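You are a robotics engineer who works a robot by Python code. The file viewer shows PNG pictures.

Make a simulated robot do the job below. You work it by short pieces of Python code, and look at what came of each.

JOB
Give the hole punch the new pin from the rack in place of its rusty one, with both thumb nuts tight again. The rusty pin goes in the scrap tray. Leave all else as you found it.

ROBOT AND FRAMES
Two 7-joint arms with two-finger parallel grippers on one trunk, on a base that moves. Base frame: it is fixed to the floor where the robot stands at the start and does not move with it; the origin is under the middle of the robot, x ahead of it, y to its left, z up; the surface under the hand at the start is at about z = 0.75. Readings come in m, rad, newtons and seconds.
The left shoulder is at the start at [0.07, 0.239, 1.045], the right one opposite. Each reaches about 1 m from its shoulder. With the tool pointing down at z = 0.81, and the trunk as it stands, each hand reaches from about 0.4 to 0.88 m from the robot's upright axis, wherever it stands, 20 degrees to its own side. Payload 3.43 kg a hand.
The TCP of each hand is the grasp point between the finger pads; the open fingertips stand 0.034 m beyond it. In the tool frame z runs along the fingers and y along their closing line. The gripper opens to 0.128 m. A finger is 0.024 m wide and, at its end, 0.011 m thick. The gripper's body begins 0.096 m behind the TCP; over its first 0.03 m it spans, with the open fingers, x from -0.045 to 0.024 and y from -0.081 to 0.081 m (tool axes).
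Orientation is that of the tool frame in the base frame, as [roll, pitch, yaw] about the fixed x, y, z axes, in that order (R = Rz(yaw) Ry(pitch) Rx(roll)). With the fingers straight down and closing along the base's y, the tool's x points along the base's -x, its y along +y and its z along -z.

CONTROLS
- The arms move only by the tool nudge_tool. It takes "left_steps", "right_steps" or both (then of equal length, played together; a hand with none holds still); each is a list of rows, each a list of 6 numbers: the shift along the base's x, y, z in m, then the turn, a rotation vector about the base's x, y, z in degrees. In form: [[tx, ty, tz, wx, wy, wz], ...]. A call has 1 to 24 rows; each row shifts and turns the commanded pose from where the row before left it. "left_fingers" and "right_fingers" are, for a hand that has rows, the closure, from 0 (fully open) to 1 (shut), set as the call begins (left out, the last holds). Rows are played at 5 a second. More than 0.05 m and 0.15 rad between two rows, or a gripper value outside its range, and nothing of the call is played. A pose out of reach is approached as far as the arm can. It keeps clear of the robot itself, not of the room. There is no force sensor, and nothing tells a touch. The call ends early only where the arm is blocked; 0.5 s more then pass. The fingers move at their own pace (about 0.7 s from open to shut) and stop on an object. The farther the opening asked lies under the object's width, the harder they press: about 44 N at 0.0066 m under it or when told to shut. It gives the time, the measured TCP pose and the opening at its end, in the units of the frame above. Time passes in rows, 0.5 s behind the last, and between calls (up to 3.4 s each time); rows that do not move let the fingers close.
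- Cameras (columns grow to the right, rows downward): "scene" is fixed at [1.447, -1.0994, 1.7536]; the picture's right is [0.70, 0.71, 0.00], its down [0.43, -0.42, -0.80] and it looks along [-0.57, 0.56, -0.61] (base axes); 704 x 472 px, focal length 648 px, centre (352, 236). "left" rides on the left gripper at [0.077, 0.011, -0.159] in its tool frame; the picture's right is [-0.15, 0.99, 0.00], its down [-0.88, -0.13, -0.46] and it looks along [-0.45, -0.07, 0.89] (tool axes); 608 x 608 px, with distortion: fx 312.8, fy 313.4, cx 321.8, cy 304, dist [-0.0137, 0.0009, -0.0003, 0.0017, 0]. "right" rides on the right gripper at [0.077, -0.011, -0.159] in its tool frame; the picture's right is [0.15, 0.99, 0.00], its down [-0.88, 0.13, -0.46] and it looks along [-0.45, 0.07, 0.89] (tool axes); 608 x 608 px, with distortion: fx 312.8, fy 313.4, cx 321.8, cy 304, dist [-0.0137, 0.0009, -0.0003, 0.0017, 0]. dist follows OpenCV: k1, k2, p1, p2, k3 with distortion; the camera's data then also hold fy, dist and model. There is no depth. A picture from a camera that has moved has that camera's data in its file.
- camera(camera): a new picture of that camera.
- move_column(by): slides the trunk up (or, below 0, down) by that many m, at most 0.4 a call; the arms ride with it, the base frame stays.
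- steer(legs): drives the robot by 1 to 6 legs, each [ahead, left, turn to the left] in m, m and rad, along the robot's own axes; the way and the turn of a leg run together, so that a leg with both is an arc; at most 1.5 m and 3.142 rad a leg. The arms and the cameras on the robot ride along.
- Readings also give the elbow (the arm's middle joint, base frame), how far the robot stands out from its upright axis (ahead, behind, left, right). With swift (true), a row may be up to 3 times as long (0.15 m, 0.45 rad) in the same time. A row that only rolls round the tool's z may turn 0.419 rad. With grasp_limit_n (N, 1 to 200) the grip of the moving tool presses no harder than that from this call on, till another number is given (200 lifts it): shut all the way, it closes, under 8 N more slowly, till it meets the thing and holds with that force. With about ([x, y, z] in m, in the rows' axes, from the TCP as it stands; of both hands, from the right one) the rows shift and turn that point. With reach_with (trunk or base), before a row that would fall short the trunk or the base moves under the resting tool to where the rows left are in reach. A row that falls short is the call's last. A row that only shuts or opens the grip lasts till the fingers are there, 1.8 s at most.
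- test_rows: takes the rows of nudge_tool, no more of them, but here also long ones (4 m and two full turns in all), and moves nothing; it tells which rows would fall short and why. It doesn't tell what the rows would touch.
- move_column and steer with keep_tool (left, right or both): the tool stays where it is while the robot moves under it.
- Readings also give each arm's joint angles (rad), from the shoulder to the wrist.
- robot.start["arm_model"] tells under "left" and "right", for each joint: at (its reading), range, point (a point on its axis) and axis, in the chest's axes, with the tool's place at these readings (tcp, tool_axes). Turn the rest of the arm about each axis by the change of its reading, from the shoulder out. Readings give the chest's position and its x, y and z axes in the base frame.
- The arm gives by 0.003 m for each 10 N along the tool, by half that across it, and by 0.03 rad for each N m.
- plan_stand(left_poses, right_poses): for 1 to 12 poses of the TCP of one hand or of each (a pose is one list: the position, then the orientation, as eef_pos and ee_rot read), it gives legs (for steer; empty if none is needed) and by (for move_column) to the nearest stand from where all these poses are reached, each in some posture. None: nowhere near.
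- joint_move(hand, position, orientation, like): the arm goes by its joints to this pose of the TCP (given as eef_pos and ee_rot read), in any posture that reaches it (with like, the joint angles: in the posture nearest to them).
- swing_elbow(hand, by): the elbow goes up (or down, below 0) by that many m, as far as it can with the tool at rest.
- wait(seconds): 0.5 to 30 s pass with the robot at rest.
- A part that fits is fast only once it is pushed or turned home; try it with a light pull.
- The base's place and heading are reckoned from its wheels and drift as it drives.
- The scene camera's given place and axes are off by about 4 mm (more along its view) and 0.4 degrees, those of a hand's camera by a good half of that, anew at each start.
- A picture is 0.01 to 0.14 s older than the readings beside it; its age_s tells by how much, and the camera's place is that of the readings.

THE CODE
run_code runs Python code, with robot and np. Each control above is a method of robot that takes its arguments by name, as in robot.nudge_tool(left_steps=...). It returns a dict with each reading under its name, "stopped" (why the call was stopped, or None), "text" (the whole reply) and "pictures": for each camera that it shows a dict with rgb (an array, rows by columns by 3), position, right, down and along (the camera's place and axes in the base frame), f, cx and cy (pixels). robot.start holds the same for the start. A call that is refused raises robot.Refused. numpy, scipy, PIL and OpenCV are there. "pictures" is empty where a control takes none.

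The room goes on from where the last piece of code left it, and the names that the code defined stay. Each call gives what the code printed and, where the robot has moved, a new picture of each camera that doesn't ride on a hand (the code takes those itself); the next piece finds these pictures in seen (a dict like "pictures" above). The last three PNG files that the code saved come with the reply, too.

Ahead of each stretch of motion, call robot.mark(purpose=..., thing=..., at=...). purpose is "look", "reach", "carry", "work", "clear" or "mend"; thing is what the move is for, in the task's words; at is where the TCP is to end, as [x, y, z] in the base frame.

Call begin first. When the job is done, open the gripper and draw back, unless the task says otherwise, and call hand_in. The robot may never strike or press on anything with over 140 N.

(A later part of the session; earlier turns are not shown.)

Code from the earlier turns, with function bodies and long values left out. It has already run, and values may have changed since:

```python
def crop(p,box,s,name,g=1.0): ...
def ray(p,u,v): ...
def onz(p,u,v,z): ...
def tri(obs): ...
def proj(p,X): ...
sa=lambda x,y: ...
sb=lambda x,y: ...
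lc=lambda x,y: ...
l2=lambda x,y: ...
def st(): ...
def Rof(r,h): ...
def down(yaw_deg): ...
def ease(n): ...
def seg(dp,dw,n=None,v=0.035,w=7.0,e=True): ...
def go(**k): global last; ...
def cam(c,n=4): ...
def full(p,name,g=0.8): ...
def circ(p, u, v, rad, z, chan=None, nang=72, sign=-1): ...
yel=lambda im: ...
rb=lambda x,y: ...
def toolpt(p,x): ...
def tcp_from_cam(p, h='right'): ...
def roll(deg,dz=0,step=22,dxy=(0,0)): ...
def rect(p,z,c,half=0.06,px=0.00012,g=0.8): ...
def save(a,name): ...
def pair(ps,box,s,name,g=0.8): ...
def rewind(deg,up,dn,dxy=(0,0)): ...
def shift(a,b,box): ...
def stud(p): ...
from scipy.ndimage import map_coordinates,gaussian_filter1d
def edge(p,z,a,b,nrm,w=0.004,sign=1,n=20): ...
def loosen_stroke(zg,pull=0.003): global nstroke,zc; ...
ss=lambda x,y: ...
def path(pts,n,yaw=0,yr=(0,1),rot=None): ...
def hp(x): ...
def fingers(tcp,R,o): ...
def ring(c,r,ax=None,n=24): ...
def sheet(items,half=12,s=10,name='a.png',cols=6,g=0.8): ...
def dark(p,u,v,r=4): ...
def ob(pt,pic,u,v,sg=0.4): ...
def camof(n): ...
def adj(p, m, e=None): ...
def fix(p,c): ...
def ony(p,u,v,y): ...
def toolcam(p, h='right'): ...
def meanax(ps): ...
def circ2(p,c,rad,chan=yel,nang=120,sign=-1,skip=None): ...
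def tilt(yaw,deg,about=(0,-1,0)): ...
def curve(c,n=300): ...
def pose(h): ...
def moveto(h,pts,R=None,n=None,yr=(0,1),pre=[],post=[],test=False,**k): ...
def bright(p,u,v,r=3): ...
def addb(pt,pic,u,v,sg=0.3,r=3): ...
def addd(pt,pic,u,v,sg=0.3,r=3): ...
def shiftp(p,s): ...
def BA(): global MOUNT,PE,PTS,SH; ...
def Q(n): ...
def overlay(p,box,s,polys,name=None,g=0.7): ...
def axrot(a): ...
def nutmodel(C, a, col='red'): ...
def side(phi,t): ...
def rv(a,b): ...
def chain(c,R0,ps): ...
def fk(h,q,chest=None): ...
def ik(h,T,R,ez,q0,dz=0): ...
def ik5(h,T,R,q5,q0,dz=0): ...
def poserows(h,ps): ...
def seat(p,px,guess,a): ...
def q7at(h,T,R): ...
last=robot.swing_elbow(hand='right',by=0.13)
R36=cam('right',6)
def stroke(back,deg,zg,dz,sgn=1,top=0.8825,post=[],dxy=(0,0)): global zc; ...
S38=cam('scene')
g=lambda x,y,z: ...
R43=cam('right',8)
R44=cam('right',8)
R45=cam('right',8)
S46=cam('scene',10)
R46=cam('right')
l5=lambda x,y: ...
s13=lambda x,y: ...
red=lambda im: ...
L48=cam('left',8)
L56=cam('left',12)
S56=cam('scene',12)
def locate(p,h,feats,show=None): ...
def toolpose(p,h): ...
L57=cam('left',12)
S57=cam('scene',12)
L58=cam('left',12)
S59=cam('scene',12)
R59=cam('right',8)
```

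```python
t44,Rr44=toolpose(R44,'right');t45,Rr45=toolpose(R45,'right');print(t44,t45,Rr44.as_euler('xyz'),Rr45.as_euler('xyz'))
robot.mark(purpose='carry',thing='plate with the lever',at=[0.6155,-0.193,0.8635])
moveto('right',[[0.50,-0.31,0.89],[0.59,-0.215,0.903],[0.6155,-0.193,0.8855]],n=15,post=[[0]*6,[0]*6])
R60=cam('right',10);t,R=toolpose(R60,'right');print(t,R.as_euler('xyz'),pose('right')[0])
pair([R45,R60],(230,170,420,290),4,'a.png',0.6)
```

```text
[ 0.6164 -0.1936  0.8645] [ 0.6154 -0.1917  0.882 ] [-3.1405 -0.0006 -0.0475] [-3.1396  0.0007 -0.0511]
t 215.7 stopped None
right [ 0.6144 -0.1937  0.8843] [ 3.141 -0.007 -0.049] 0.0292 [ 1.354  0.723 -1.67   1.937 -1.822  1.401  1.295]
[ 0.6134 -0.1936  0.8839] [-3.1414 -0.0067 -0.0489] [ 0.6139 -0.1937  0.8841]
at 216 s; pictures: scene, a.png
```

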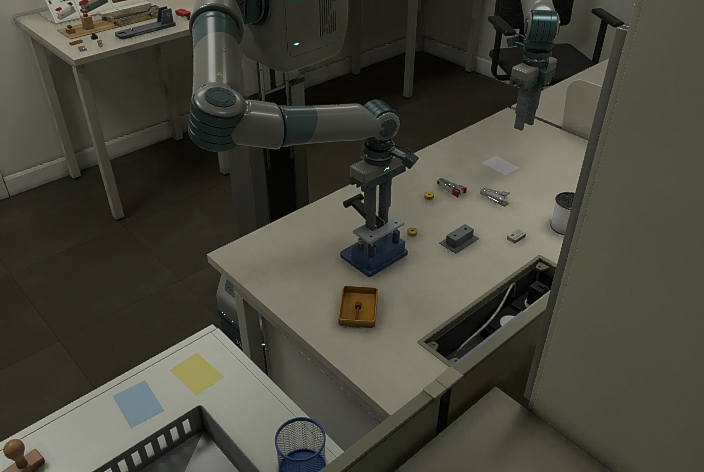

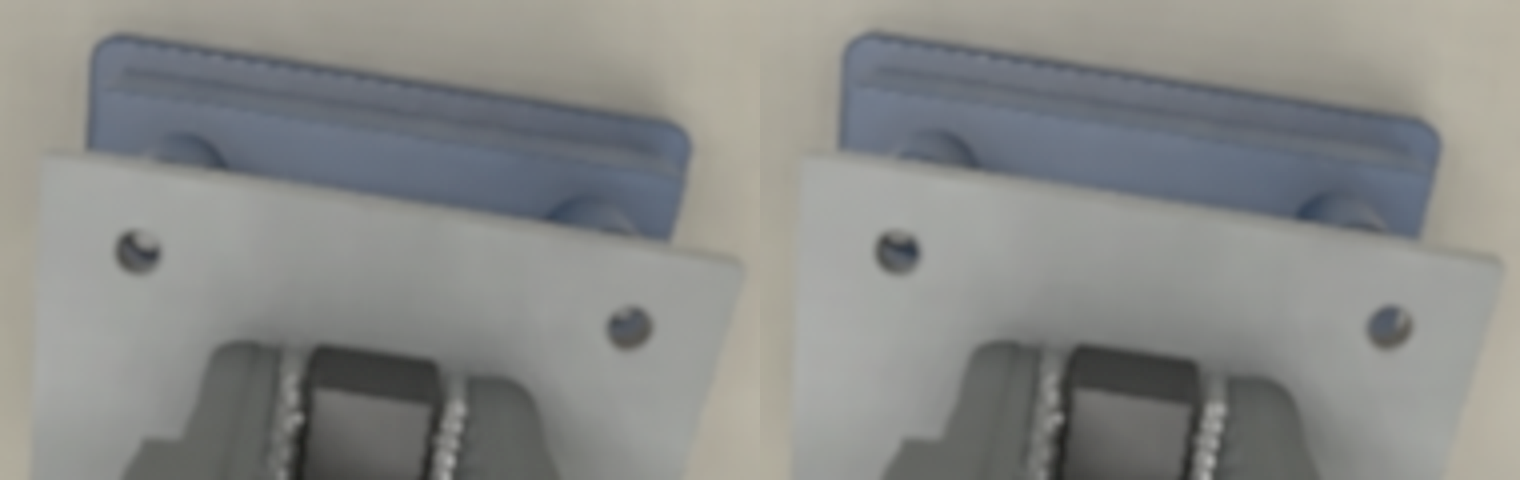

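```python
def edge2(q,z,a,b,nrm,w=0.003,n=15,chan=lambda im:im[...,0]):
    g=chan(q['rgb'].astype(np.float32));out=[];a=np.array(a);b=np.array(b);nrm=np.array(nrm)
    for t in np.linspace(0,1,n):
        s=np.linspace(-w,w,121);X=np.c_[(a+(b-a)*t)+s[:,None]*nrm,np.full(121,z)]
        uv=proj(q,X)-0.5;pr=gaussian_filter1d(map_coordinates(g,[uv[:,1],uv[:,0]],order=3,prefilter=False),4)
        gr=np.gradient(pr);gr=np.clip(gr-0.5*gr.max(),0,None);out.append((gr*s).sum()/gr.sum())
    return np.median(out)
q=fix(R44,'right')
cA=onz(q,230+110/4,170+45/4,0.758);cB=onz(q,230+680/4,170+133/4,0.758);lA=onz(q,230+72/4,170+80/4,0.758);lB=onz(q,230+70/4,170+130/4,0.758);rA=onz(q,230+710/4,170+165/4,0.758);rB=onz(q,230+707/4,170+185/4,0.758)
print(cA,cB,lA,rA)
def base_off(p):
    q=fix(p,'right');m=(cA+cB)/2
    e1=edge2(q,0.758,cA[:2],m[:2],(1,0));e2=edge2(q,0.758,m[:2],cB[:2],(1,0))
    el=edge2(q,0.758,lA[:2],lB[:2],(0,1));er=-edge2(q,0.758,rA[:2],rB[:2],(0,-1))
    return np.array([e1,e2,el,er])
HOL=[onz(toolcam(R59),230+138/4,190+171/4,0.037),onz(toolcam(R59),230+629/4,190+247/4,0.037)];print(HOL)
b44=base_off(R44)
def holes(p):
    t,R=toolpose(p,'right');b=base_off(p)-b44
    corr=np.array([(b[0]+b[1])/2,(b[2]+b[3])/2,0]);yaw=(b[0]-b[1])/0.055
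    return [t+R.apply(h)-corr-[s*0.04*yaw,0,0] for h,s in zip(HOL,(1,-1))],b
for nm,p in [('44',R44),('45',R45),('60',R60)]: print(nm,holes(p))
q=fix(R44,'right');print('stud tops',onz(q,230+129/4,170+263/4,0.8396),onz(q,230+639/4,170+334/4,0.8396),PTS['stL'],PTS['stR'])
crop(R44,(250,220,280,250),20,'a.png');crop(R44,(372,238,402,268),20,'b.png')
```

```text
[ 0.6639 -0.1368  0.758 ] [ 0.6589 -0.2545  0.758 ] [ 0.6564 -0.1292  0.758 ] [ 0.6532 -0.2622  0.758 ]
[array([ 0.0231, -0.0401,  0.037 ]), array([0.0227, 0.0407, 0.037 ])]
44 ([array([ 0.6414, -0.1546,  0.8276]), array([ 0.6371, -0.2352,  0.8275])], array([0., 0., 0., 0.]))
45 ([array([ 0.641 , -0.1545,  0.8451]), array([ 0.6366, -0.2352,  0.8449])], array([-0.0005, -0.0006,  0.0014,  0.002 ]))
60 ([array([ 0.6404, -0.1563,  0.847 ]), array([ 0.6361, -0.237 ,  0.847 ])], array([-0.0017, -0.0017,  0.0015,  0.0019]))
stud tops [ 0.6426 -0.1552  0.8396] [ 0.6397 -0.2341  0.8396] [ 0.6416 -0.1539  0.8397] [ 0.6379 -0.2328  0.8395]
at 216 s; pictures: a.png, b.png
```

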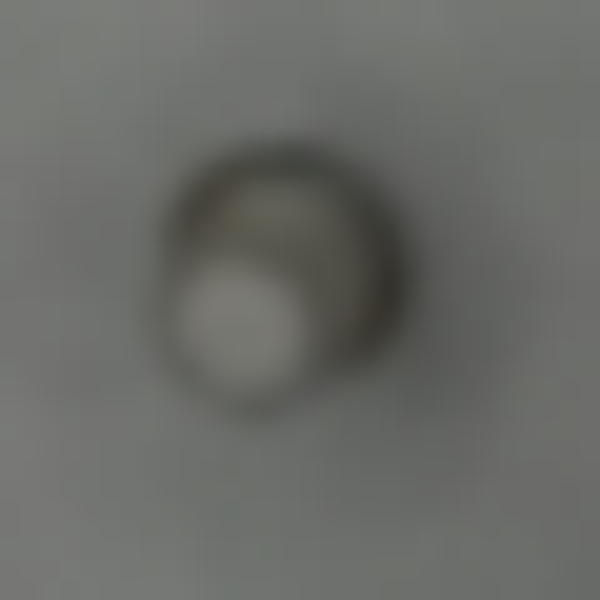

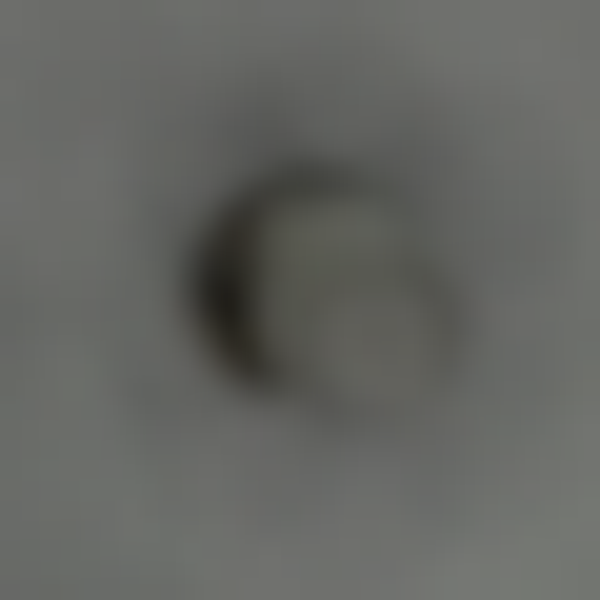

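```python
go(right_steps=[[0.0011,0.0017,-0.0005,0,0,0],[0,0,-0.001,0,0,0],[0]*6,[0]*6])
R61=cam('right',10);print(holes(R61))
pair([R60,R61],(230,170,420,290),4,'a.png',0.6)
```

```text
t 216.7 stopped None
right [ 0.6165 -0.1931  0.8831] [ 3.141 -0.007 -0.05 ] 0.0292 [ 1.353  0.717 -1.67   1.93  -1.824  1.4    1.293]
([array([ 0.6423, -0.1557,  0.8458]), array([ 0.638 , -0.2364,  0.8457])], array([-0.0008, -0.0009,  0.0014,  0.0018]))
at 217 s; pictures: scene, a.png
```

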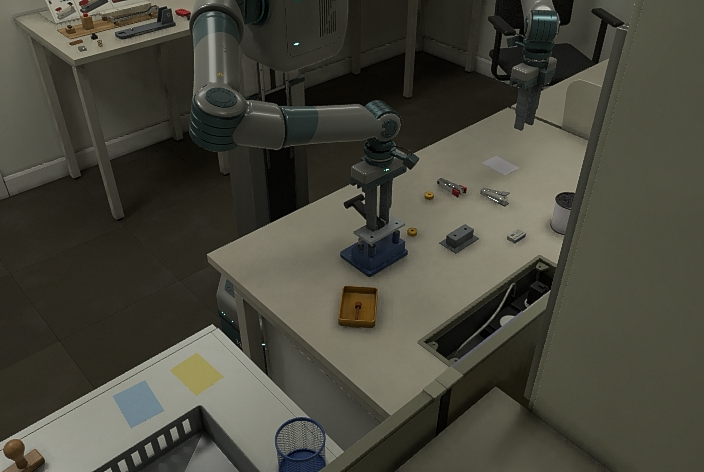

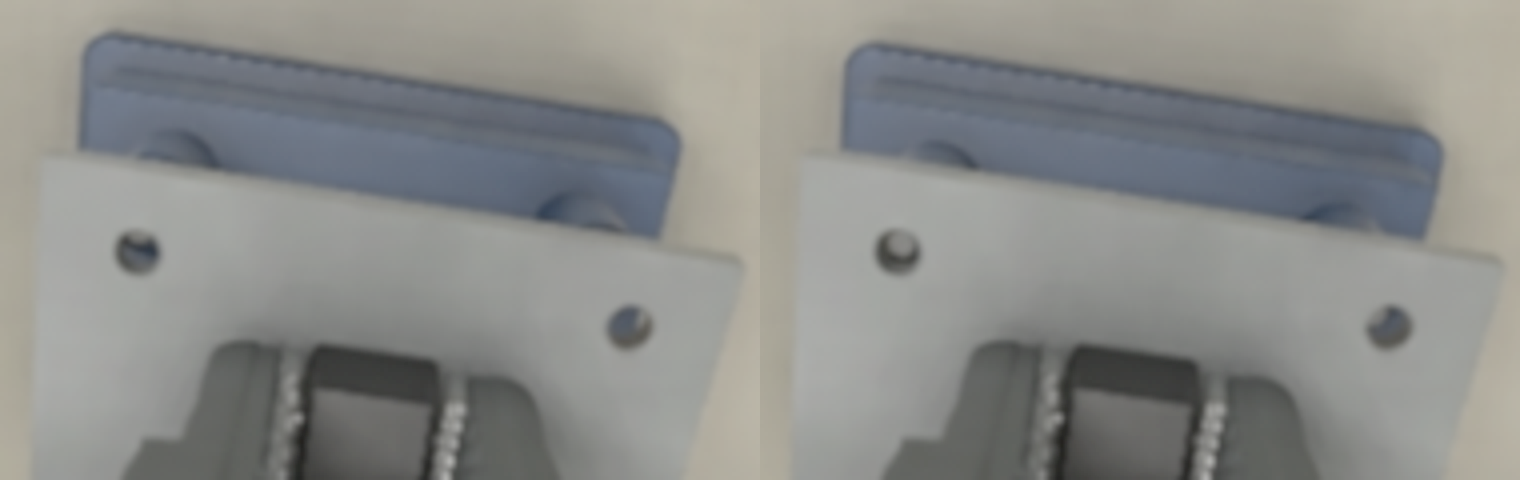

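```python
go(right_steps=[[-0.0003,0.0009,0,0,0,0],[0]*6]+seg([0,0,-0.007],[0,0,0],4)+[[0]*6,[0]*6])
R62=cam('right',10);print(holes(R62))
pair([R61,R62],(230,170,420,290),4,'a.png',0.6)
```

```text
t 218.4 stopped None
right [ 0.617  -0.1917  0.8754] [ 3.139 -0.007 -0.05 ] 0.0292 [ 1.342  0.71  -1.674  1.922 -1.836  1.395  1.297]
([array([ 0.642 , -0.1537,  0.838 ]), array([ 0.6376, -0.2344,  0.8382])], array([0.0004, 0.0003, 0.0011, 0.0015]))
at 218 s; pictures: scene, a.png
```

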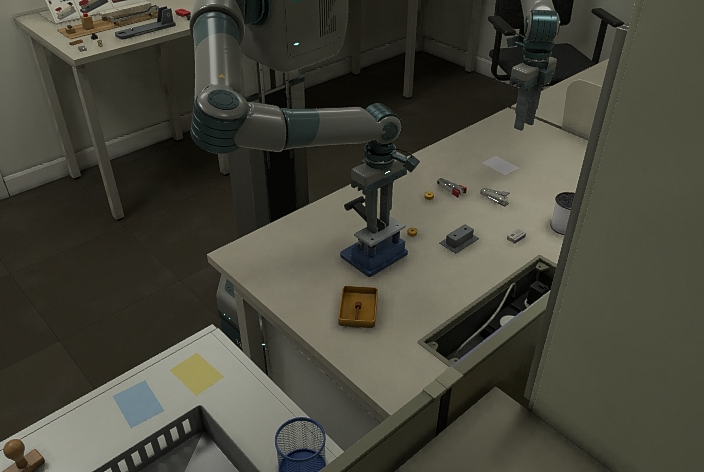

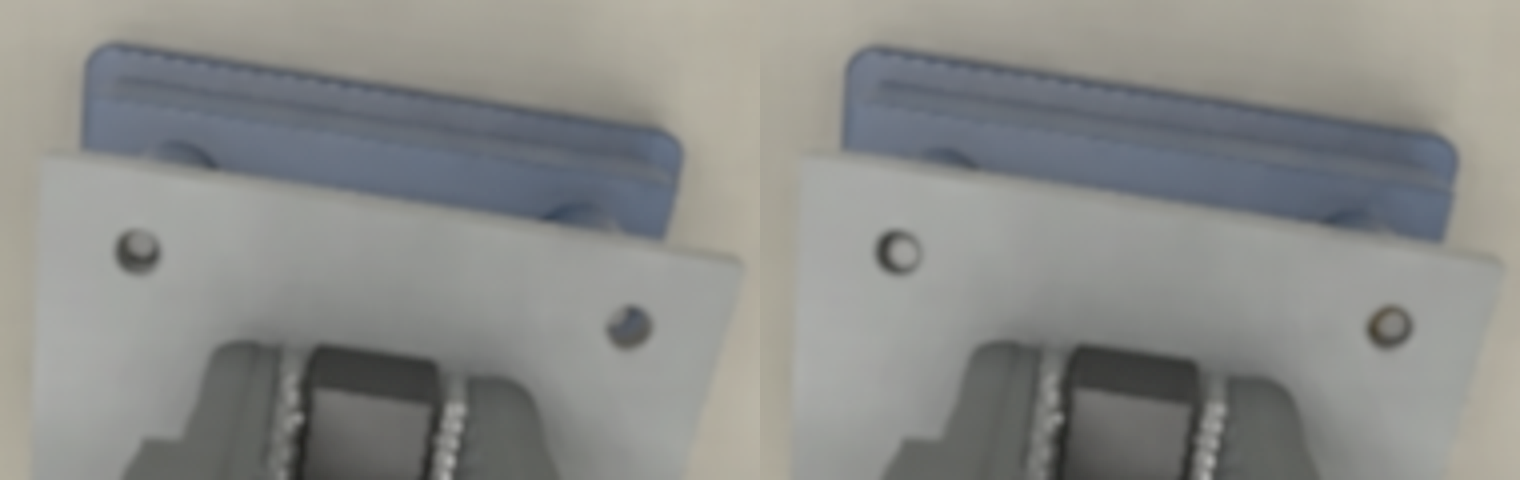

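```python
go(right_steps=seg([-0.0002,-0.0005,-0.0125],[0,0,0],5)+[[0]*6,[0]*6])
R63=cam('right',10);print(holes(R63))
if last['right_eef_pos'][2]<0.8665:
    robot.mark(purpose='clear',thing='plate with the lever',at=[0.616,-0.193,0.864])
    go(right_steps=[[0]*6,[0]*6],right_fingers=0.68)
R64=cam('right',10);S64=cam('scene',8)
pair([R43,R64],(230,190,420,330),4,'a.png',0.7);pair([S38,S64],(338,196,412,280),10,'b.png',0.6)
```

```text
t 219.9 stopped None
right [ 0.6164 -0.1924  0.8649] [ 3.141 -0.007 -0.05 ] 0.0292 [ 1.328  0.705 -1.693  1.908 -1.854  1.368  1.292]
([array([ 0.6424, -0.1538,  0.8282]), array([ 0.6382, -0.2345,  0.8281])], array([-0.0006, -0.0006,  0.0017,  0.0016]))
t 220.7 stopped None
right [ 0.616  -0.1928  0.8645] [ 3.141 -0.007 -0.051] 0.0403 [ 1.328  0.707 -1.693  1.908 -1.854  1.368  1.292]
at 221 s; pictures: scene, a.png, b.png
```

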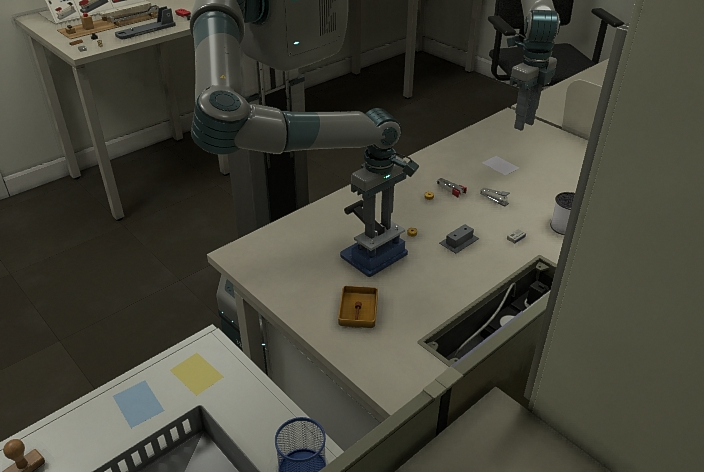

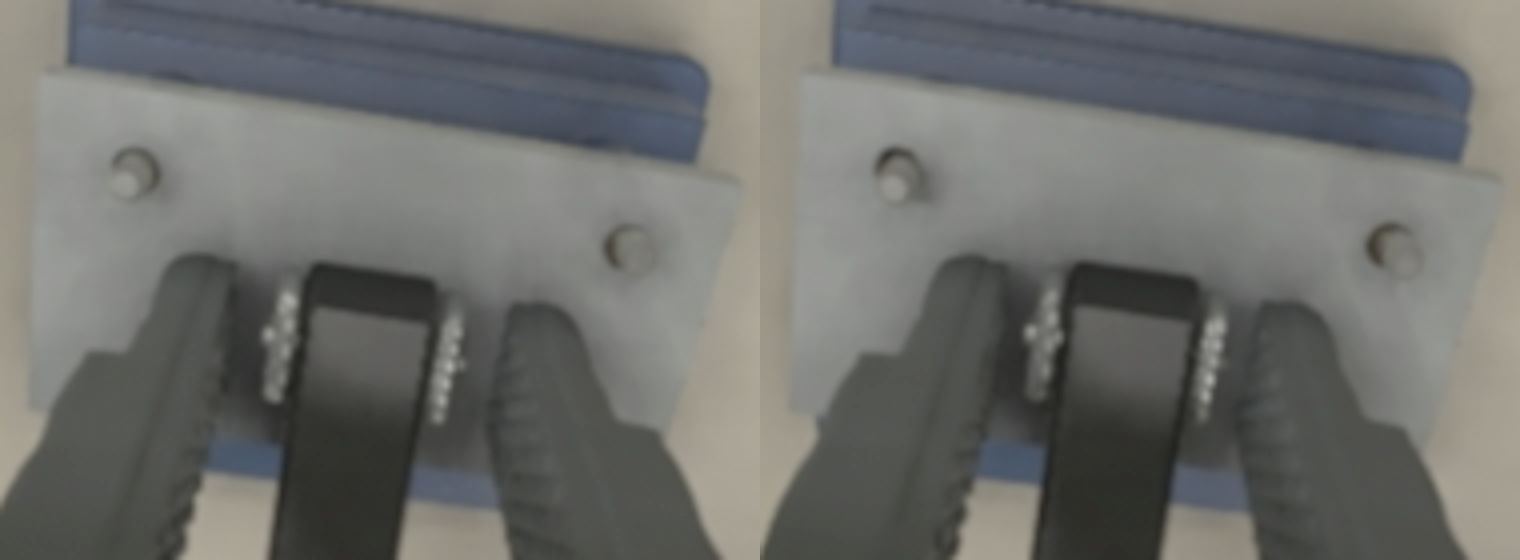

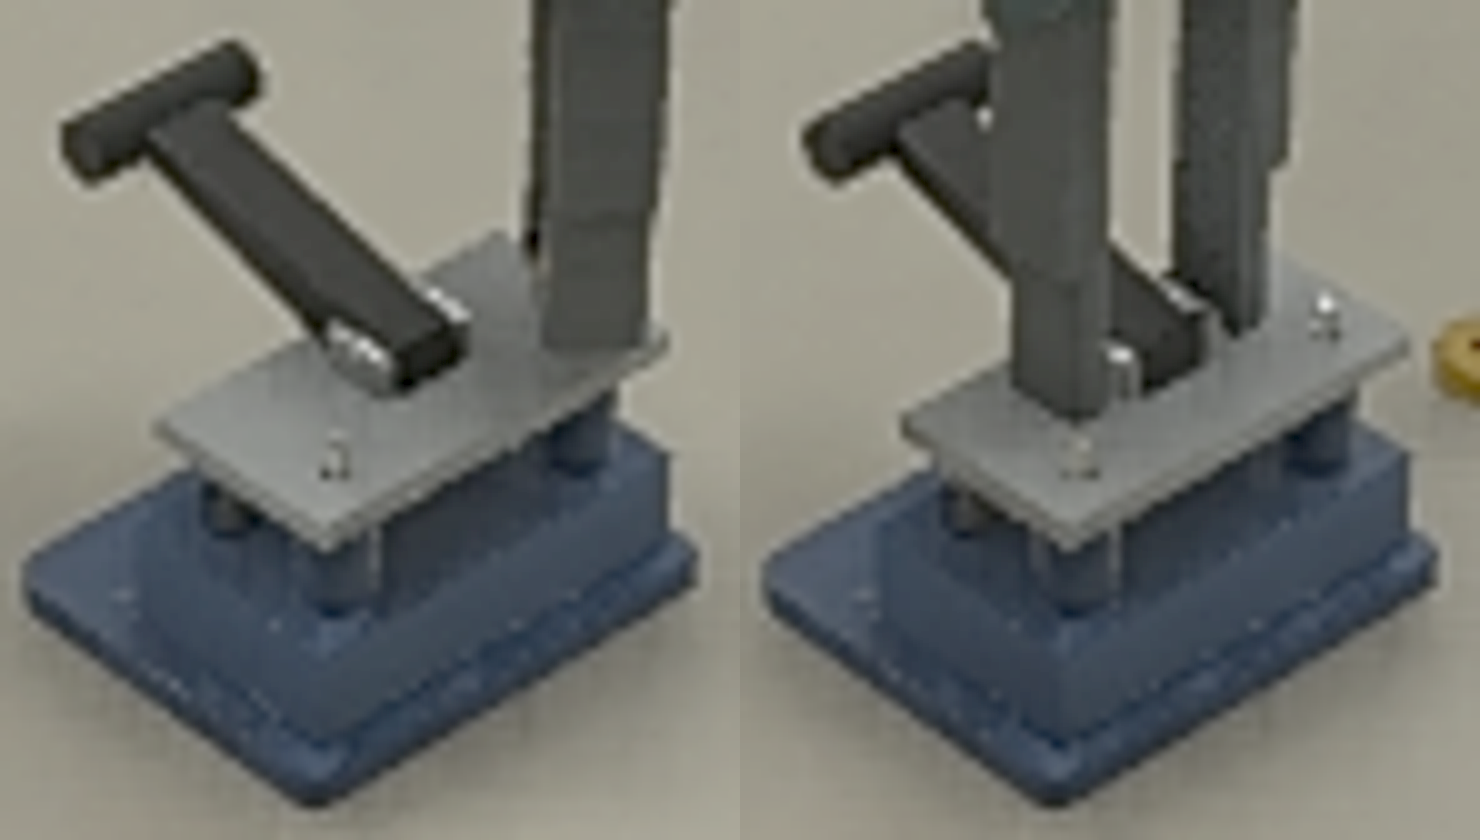

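```python
print(PTS)
S=cam('scene',1) if False else robot.camera(camera='scene')['pictures']['scene']
Rr=robot.camera(camera='right')['pictures']['right']
full(S,'a.png'); full(Rr,'b.png')
```

```text
{'bore': array([ 0.93  , -0.2217,  0.6488]), 'boxFL': array([ 0.9511, -0.2608,  0.6744]), 'boxNLb': array([ 0.9136, -0.2606,  0.634 ]), 'bs': array([ 0.9176, -0.2645,  0.6753]), 'flFR': array([ 0.9724, -0.3283,  0.6407]), 'good': array([ 0.6012, -0.2317,  0.8207]), 'h1': array([ 0.7158, -0.0173,  0.7811]), 'h2': array([0.7177, 0.0225, 0.781 ]), 'inR': array([ 0.8774, -0.3232,  0.7501]), 'nL': array([ 0.6419, -0.1534,  0.8429]), 'nR': array([ 0.6383, -0.2335,  0.8435]), 'pFL': array([ 0.6557, -0.1384,  0.8276]), 'pNL': array([ 0.5961, -0.135 ,  0.8275]), 'pinH': array([0.7624, 0.1789, 0.8007]), 'pkL': array([ 0.6159, -0.0607,  0.7643]), 'pkR': array([0.5393, 0.0979, 0.763 ]), 'rackNR': array([ 0.7428, -0.0429,  0.7523]), 'rusty': array([ 0.6049, -0.152 ,  0.8222]), 'scN': array([ 0.8919, -0.3071,  0.7449]), 'so1': array([ 0.94  , -0.0659,  0.6758]), 'so2': array([ 0.9389, -0.085 ,  0.6774]), 'ss1': array([ 0.8994, -0.1195,  0.6668]), 'ss2': array([ 0.9745, -0.1233,  0.6663]), 'stL': array([ 0.6416, -0.1539,  0.8397]), 'stR': array([ 0.6379, -0.2328,  0.8395]), 'usb': array([ 0.9526, -0.2373,  0.6383]), 'wL': array([0.8883, 0.0997, 0.7523]), 'wR': array([ 0.8677, -0.334 ,  0.7502])}
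at 221 s; pictures: a.png, b.png
```

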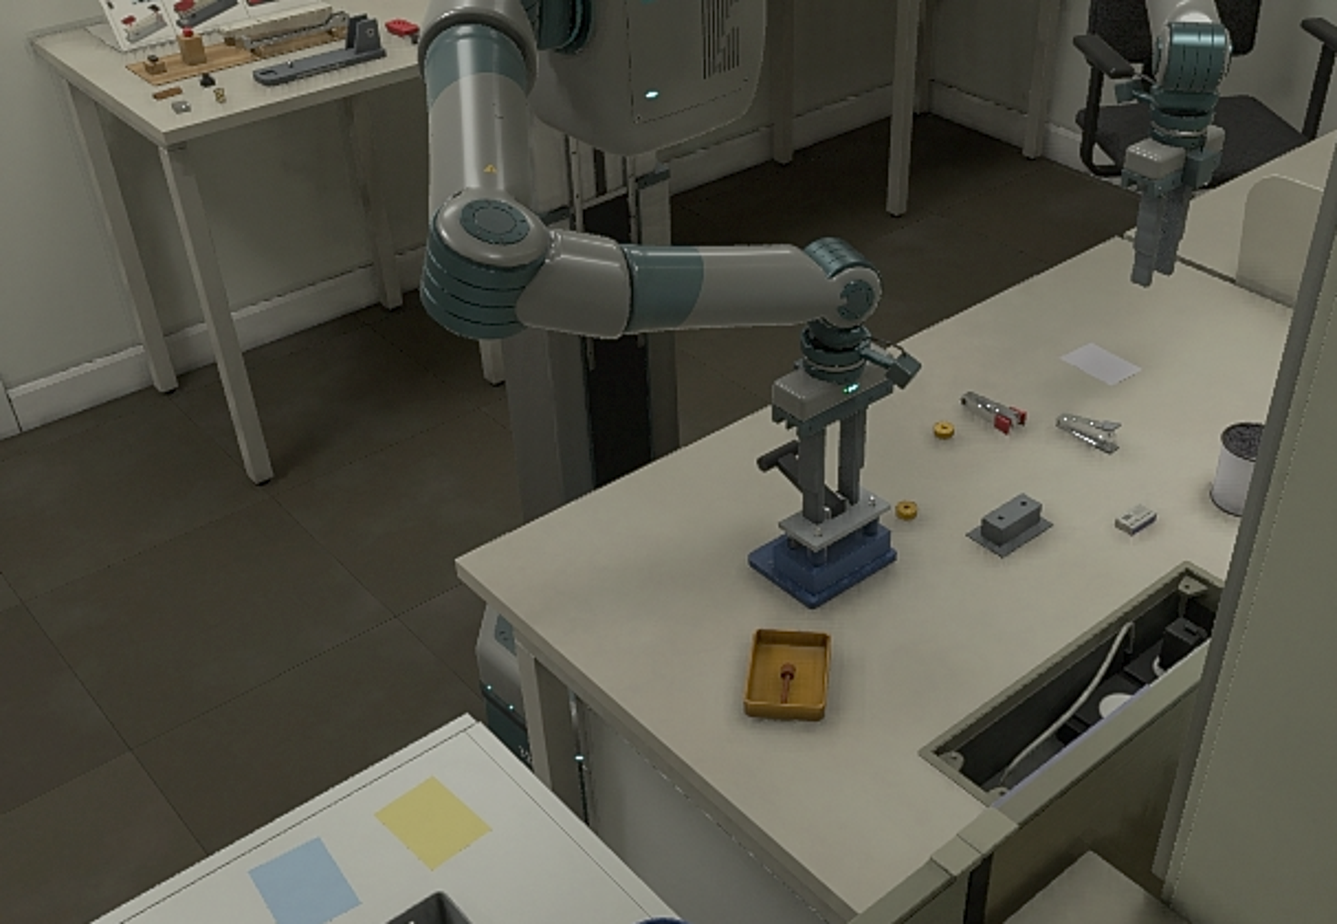

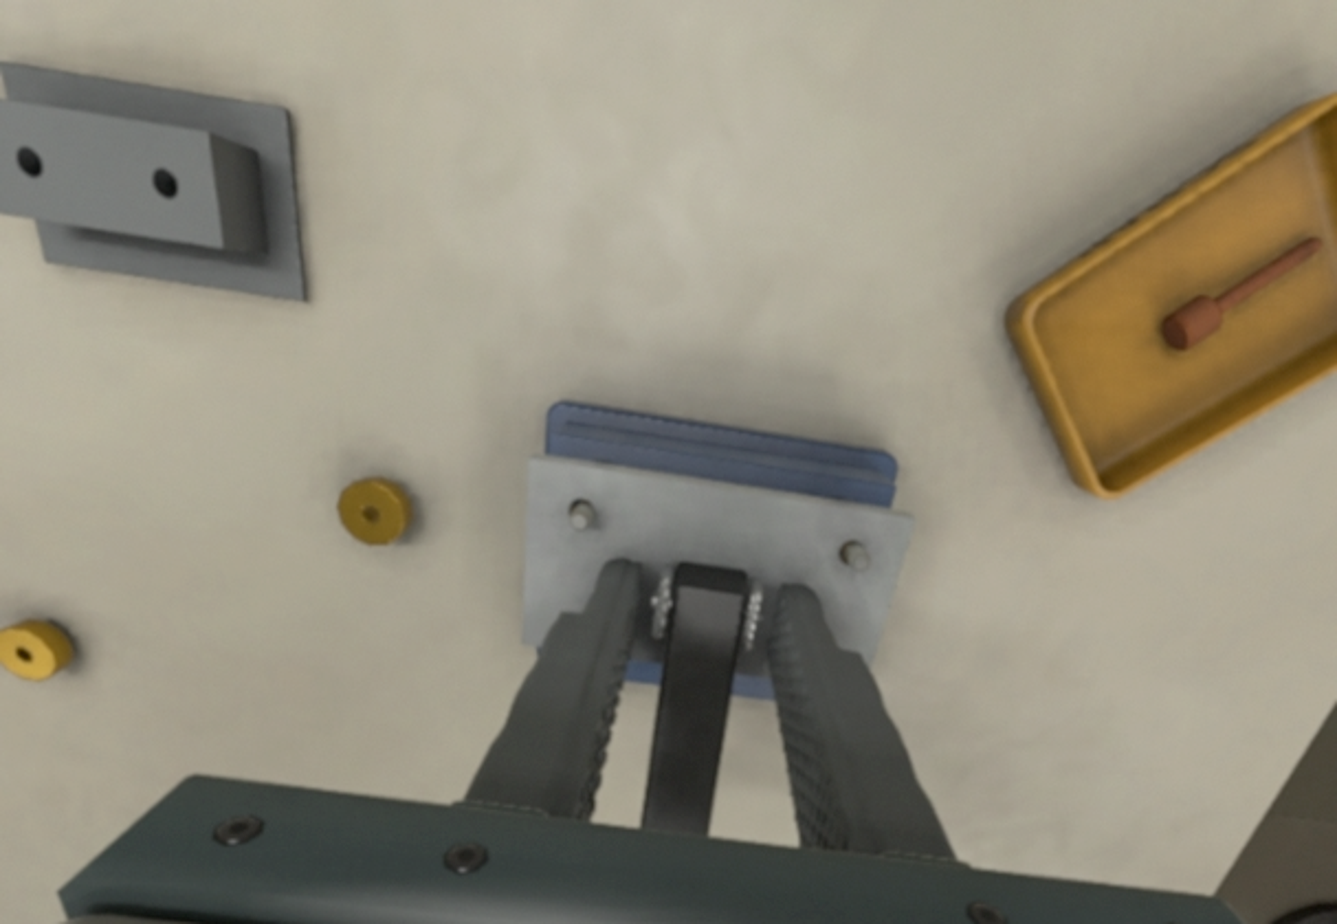

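```python
Q0=cam('right');q=fix(Q0,'right')
print(circ2(q,[0.616,-0.061,0.7655],0.0125))
print(onz(q,25/2.2,651/2.2,0.7655))
print(onz(q,581/2.2,517/2.2,0.8396),onz(q,855/2.2,558/2.2,0.8396))
print(toolpose(Q0,'right')[0],pose('right')[0],last['right_joint angles'],last['right_elbow'])
pair([Q0],(140,200,200,260),10,'a.png')
rows=moveto('right',[[0.616,-0.19,0.897],[0.616,-0.13,0.905],[0.616,-0.075,0.875],[0.616,-0.061,0.825]],down(120),n=19,yr=(0.2,1),post=[[0]*6]*2,test=True)
print(np.round(np.cumsum(rows,0),4))
print(q7at('right',[0.6416,-0.1539,0.87],down(230)),q7at('right',[0.616,-0.061,0.787],down(120)))
```

```text
(array([ 0.6163, -0.0624,  0.7655]), np.float64(0.01244), np.float64(5.3), np.float64(8e-05))
[0.5413 0.0945 0.7655]
[ 0.643  -0.1543  0.8396] [ 0.6393 -0.2314  0.8396]
[ 0.6161 -0.1915  0.8647] [ 0.6161 -0.1922  0.8645] [1.328, 0.707, -1.693, 1.908, -1.854, 1.368, 1.292] [0.4724, -0.4954, 1.1767]
every row is in reach
[[ -0.       0.0001   0.0079  -0.       0.       0.    ]
 [ -0.0001   0.0004   0.0166  -0.       0.       0.    ]
 [ -0.0001   0.0009   0.025   -0.       0.       0.    ]
 [ -0.0001   0.0018   0.0312  -0.0052   0.0038   1.6174]
 [ -0.0001   0.0047   0.0343  -0.0313   0.023    9.7043]
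 [ -0.0001   0.0147   0.0367  -0.0573   0.0421  17.7913]
 [ -0.0001   0.03     0.0387  -0.0834   0.0613  25.8782]
 [ -0.0001   0.0474   0.04    -0.1094   0.0804  33.9652]
 [ -0.0001   0.0626   0.0405  -0.1355   0.0995  42.0521]
 [ -0.0001   0.0766   0.038   -0.1616   0.1187  50.1391]
 [ -0.0001   0.091    0.0319  -0.1876   0.1378  58.226 ]
 [ -0.0001   0.104    0.0238  -0.2137   0.157   66.313 ]
 [ -0.0001   0.1137   0.0151  -0.2397   0.1761  74.3999]
 [ -0.0001   0.1193   0.0067  -0.2658   0.1953  82.4869]
 [ -0.0001   0.1237  -0.0024  -0.2919   0.2144  90.5738]
 [ -0.0001   0.1271  -0.0122  -0.3179   0.2335  98.6608]
 [ -0.0001   0.1295  -0.022   -0.344    0.2527 106.7477]
 [ -0.0001   0.1308  -0.0313  -0.37     0.2718 114.8347]
 [ -0.0001   0.1312  -0.0395  -0.3961   0.291  122.9216]
 [ -0.0001   0.1312  -0.0395  -0.3961   0.291  122.9216]
 [ -0.0001   0.1312  -0.0395  -0.3961   0.291  122.9216]]
[ 1.3382  0.6018 -1.6764  1.7886 -1.8125  1.382   3.4889] [ 1.3864  0.3446 -1.9881  1.678  -1.8176  1.12   -0.6671]
at 221 s; pictures: scene, a.png
```

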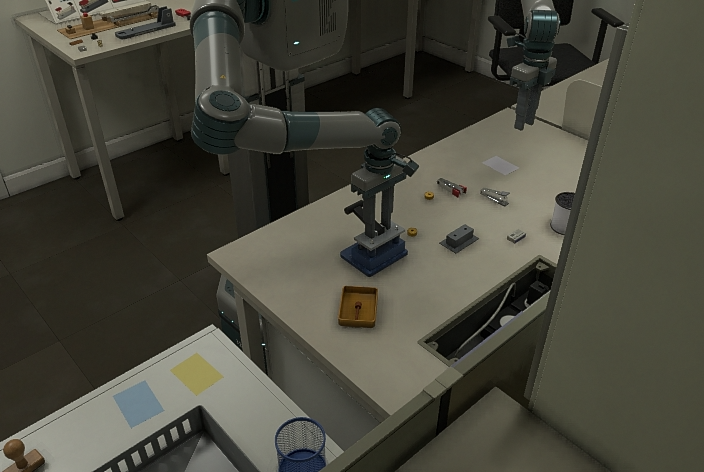

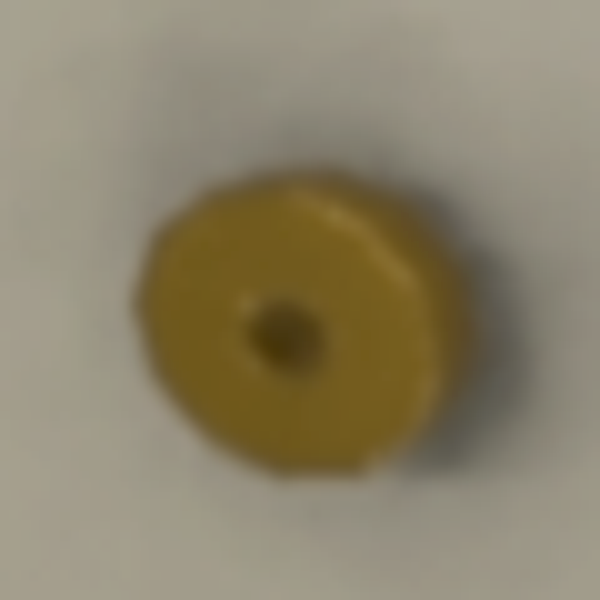

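```python
robot.mark(purpose='reach',thing='thumb nut',at=[0.616,-0.061,0.787])
moveto('right',[[0.616,-0.19,0.897],[0.616,-0.13,0.905],[0.616,-0.075,0.875],[0.616,-0.061,0.818]],down(120),n=19,yr=(0.2,1),post=[[0]*6]*2)
Q1=cam('right');q=fix(Q1,'right')
tp,tR=toolpose(Q1,'right');print(tp,tR.as_euler('xyz',degrees=True),last['right_elbow'])
cN=circ2(q,[0.616,-0.061,0.7655],0.0125);print(cN)
full(Q1,'a.png')
```

```text
t 225.2 stopped None
right [ 0.6163 -0.0607  0.8164] [-3.141  0.007  2.102] 0.0403 [ 1.363  0.379 -1.862  1.738 -1.841  1.251 -0.67 ]
[ 0.6169 -0.0616  0.8177] [179.9776   0.3143 120.5026] [0.537, -0.3681, 1.172]
(array([ 0.6152, -0.062 ,  0.7655]), np.float64(0.01235), np.float64(5.7), np.float64(0.0001))
at 225 s; pictures: scene, a.png
```

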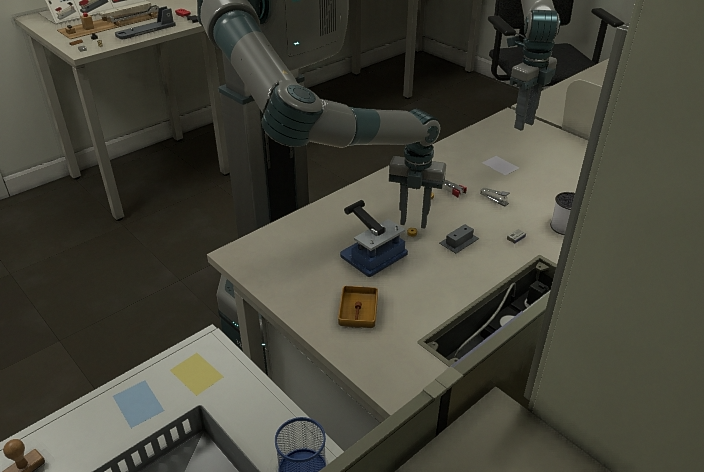

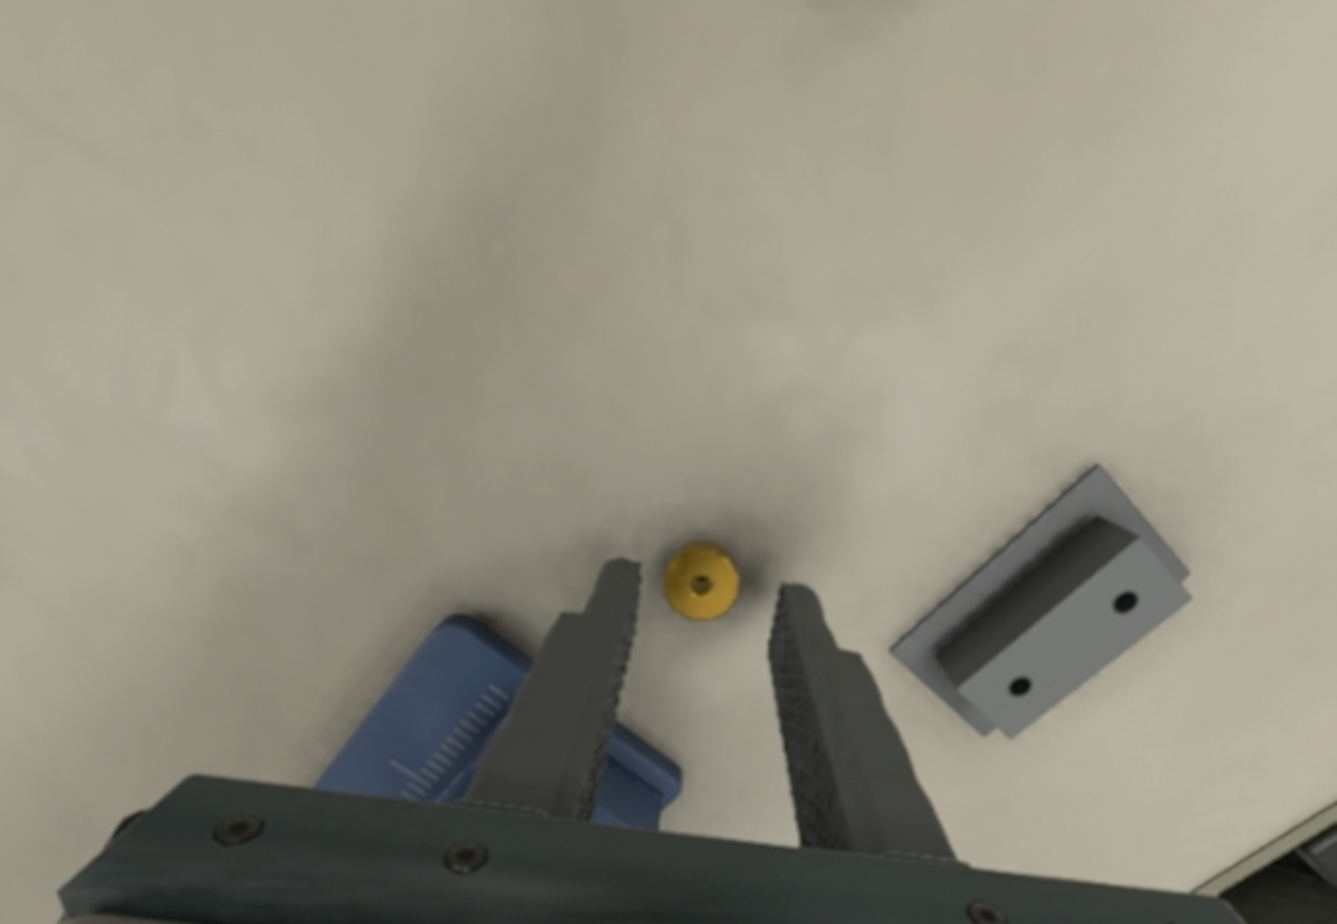

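```python
X,e=tri([(fix(Q0,'right'),168.5,233.3),(fix(Q1,'right'),318.6,265.9)]);print(X,e)
tgt=np.array([(X[0]+cN[0][0])/2,(X[1]+cN[0][1])/2,0.7878])
d=tgt-tp;print(d)
go(right_steps=seg(d,[0,0,-0.4],n=4)+[[0]*6])
Q2=cam('right');q=fix(Q2,'right')
tp,tR=toolpose(Q2,'right');print(tp,tR.as_euler('xyz',degrees=True))
print(circ2(q,[0.616,-0.061,0.7655],0.0125),circ2(toolcam(Q2),[0,0,tp[2]-0.7655],0.0125))
crop(Q2,(250,220,400,340),7,'a.png',0.8)
```

```text
[ 0.6157 -0.0619  0.7654] [0.0006, 0.0006]
[-0.0014 -0.0003 -0.0299]
t 226.4 stopped None
right [ 0.615  -0.0601  0.787 ] [-3.137  0.005  2.094] 0.0403 [ 1.326  0.363 -1.895  1.695 -1.873  1.208 -0.668]
[ 0.6155 -0.0608  0.7866] [-179.9087    0.2964  119.9737]
(array([ 0.6155, -0.0605,  0.7655]), np.float64(0.01241), np.float64(8.3), np.float64(9e-05)) (array([0.0004, 0.0002, 0.0211]), np.float64(0.0124), np.float64(-7.9), np.float64(0.0001))
at 226 s; pictures: scene, a.png
```

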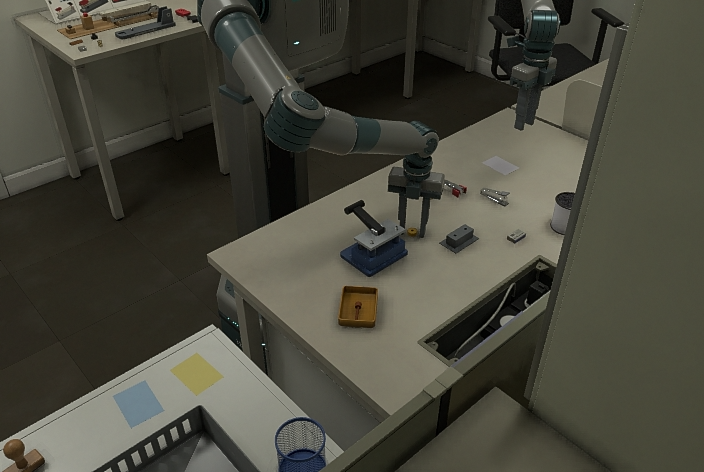

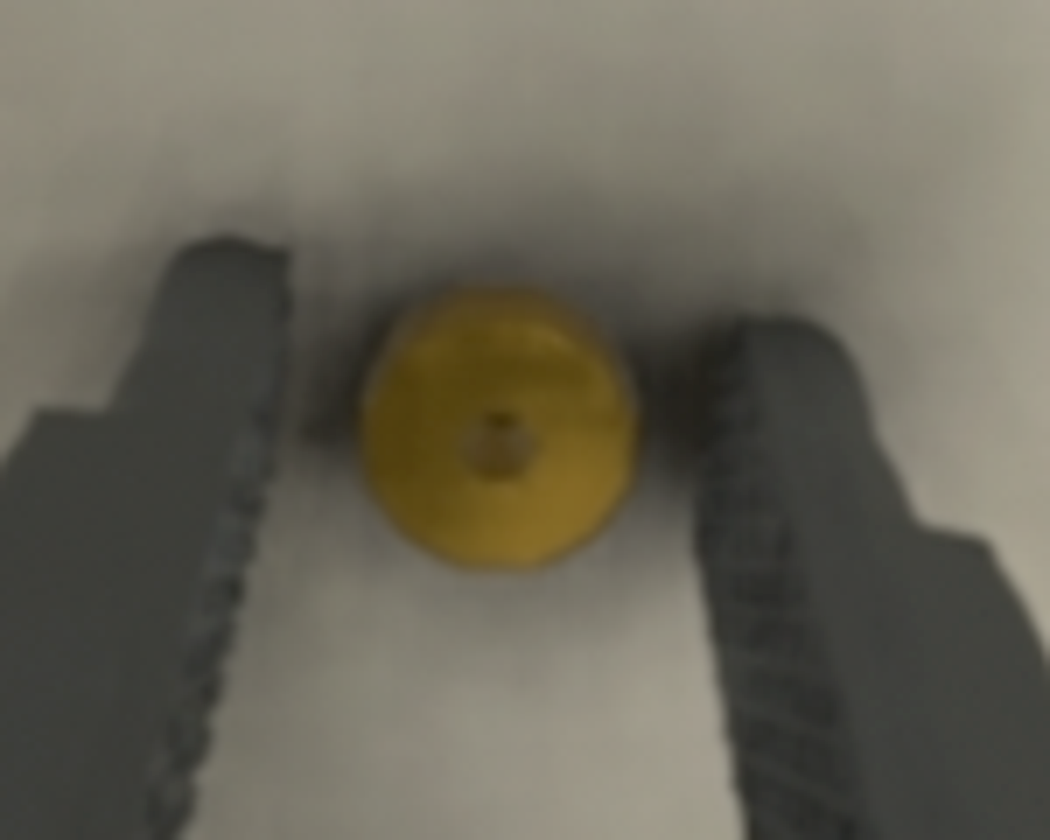

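```python
go(right_steps=[[0]*6],right_fingers=1.0,grasp_limit_n=42)
Q3=cam('right')
print(toolpose(Q3,'right')[0],circ2(toolcam(Q3),[0,0,0.0215],0.0125))
pair([Q3,R36],(270,230,380,330),6,'a.png',0.8)
```

```text
t 227.0 stopped None
right [ 0.6152 -0.06    0.7868] [-3.135  0.005  2.094] 0.023 [ 1.326  0.363 -1.895  1.693 -1.871  1.208 -0.67 ]
[ 0.6157 -0.0607  0.7864] (array([ 0.    , -0.    ,  0.0215]), np.float64(0.01236), np.float64(-9.0), np.float64(0.00021))
at 227 s; pictures: scene, a.png
```

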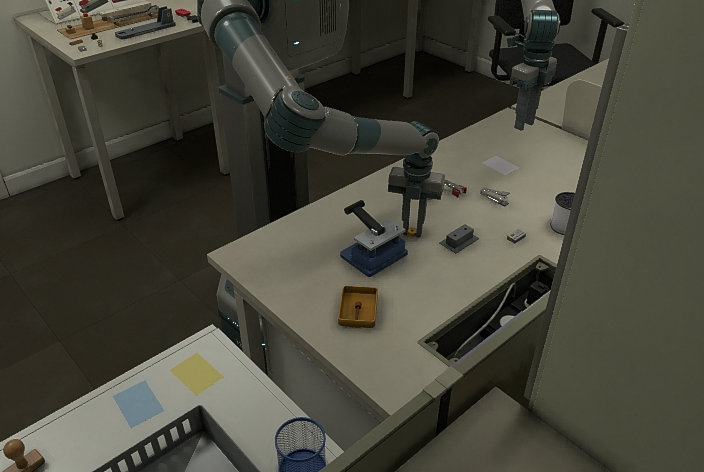

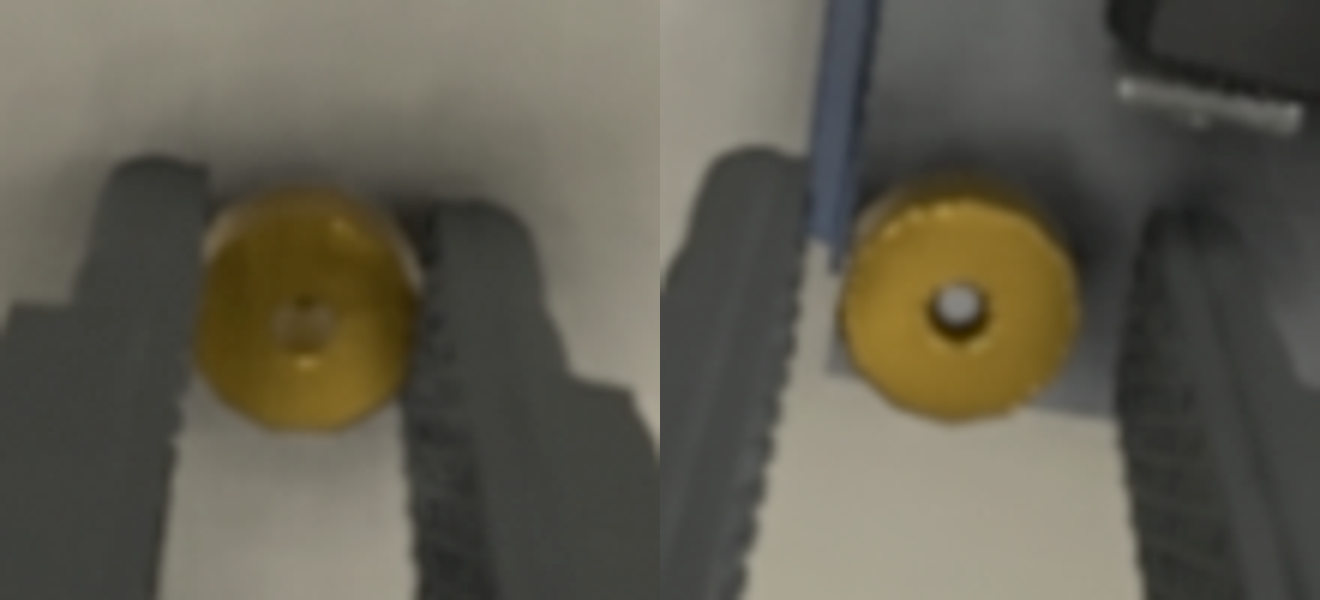

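```python
robot.mark(purpose='carry',thing='thumb nut',at=[0.6416,-0.1539,0.869])
rows=moveto('right',[[0.617,-0.063,0.835],[0.624,-0.088,0.895],[0.637,-0.135,0.913],[0.6416,-0.1539,0.912]],down(228),n=17,yr=(0.1,0.95),post=[[0]*6]*2)
Q4=cam('right');q=fix(Q4,'right')
tp,tR=toolpose(Q4,'right');print(tp,tR.as_euler('xyz',degrees=True),last['right_elbow'])
print(circ2(toolcam(Q4),[0,0,0.0215],0.0125))
overlay(q,(230,160,430,320),6,[([PTS['stL']],'red'),([PTS['stR']],'red')],'a.png')
```

```text
t 231.0 stopped None
right [ 0.6397 -0.1549  0.9126] [ 3.131 -0.002 -2.311] 0.023 [ 1.604  0.585 -1.927  1.845 -1.632  1.236 -2.709]
[ 0.6417 -0.1542  0.9124] [ 179.357    -0.1362 -132.2767] [0.5112, -0.4482, 1.2619]
(array([-0.0003,  0.    ,  0.0215]), np.float64(0.01211), np.float64(-9.6), np.float64(0.00011))
at 231 s; pictures: scene, a.png
```

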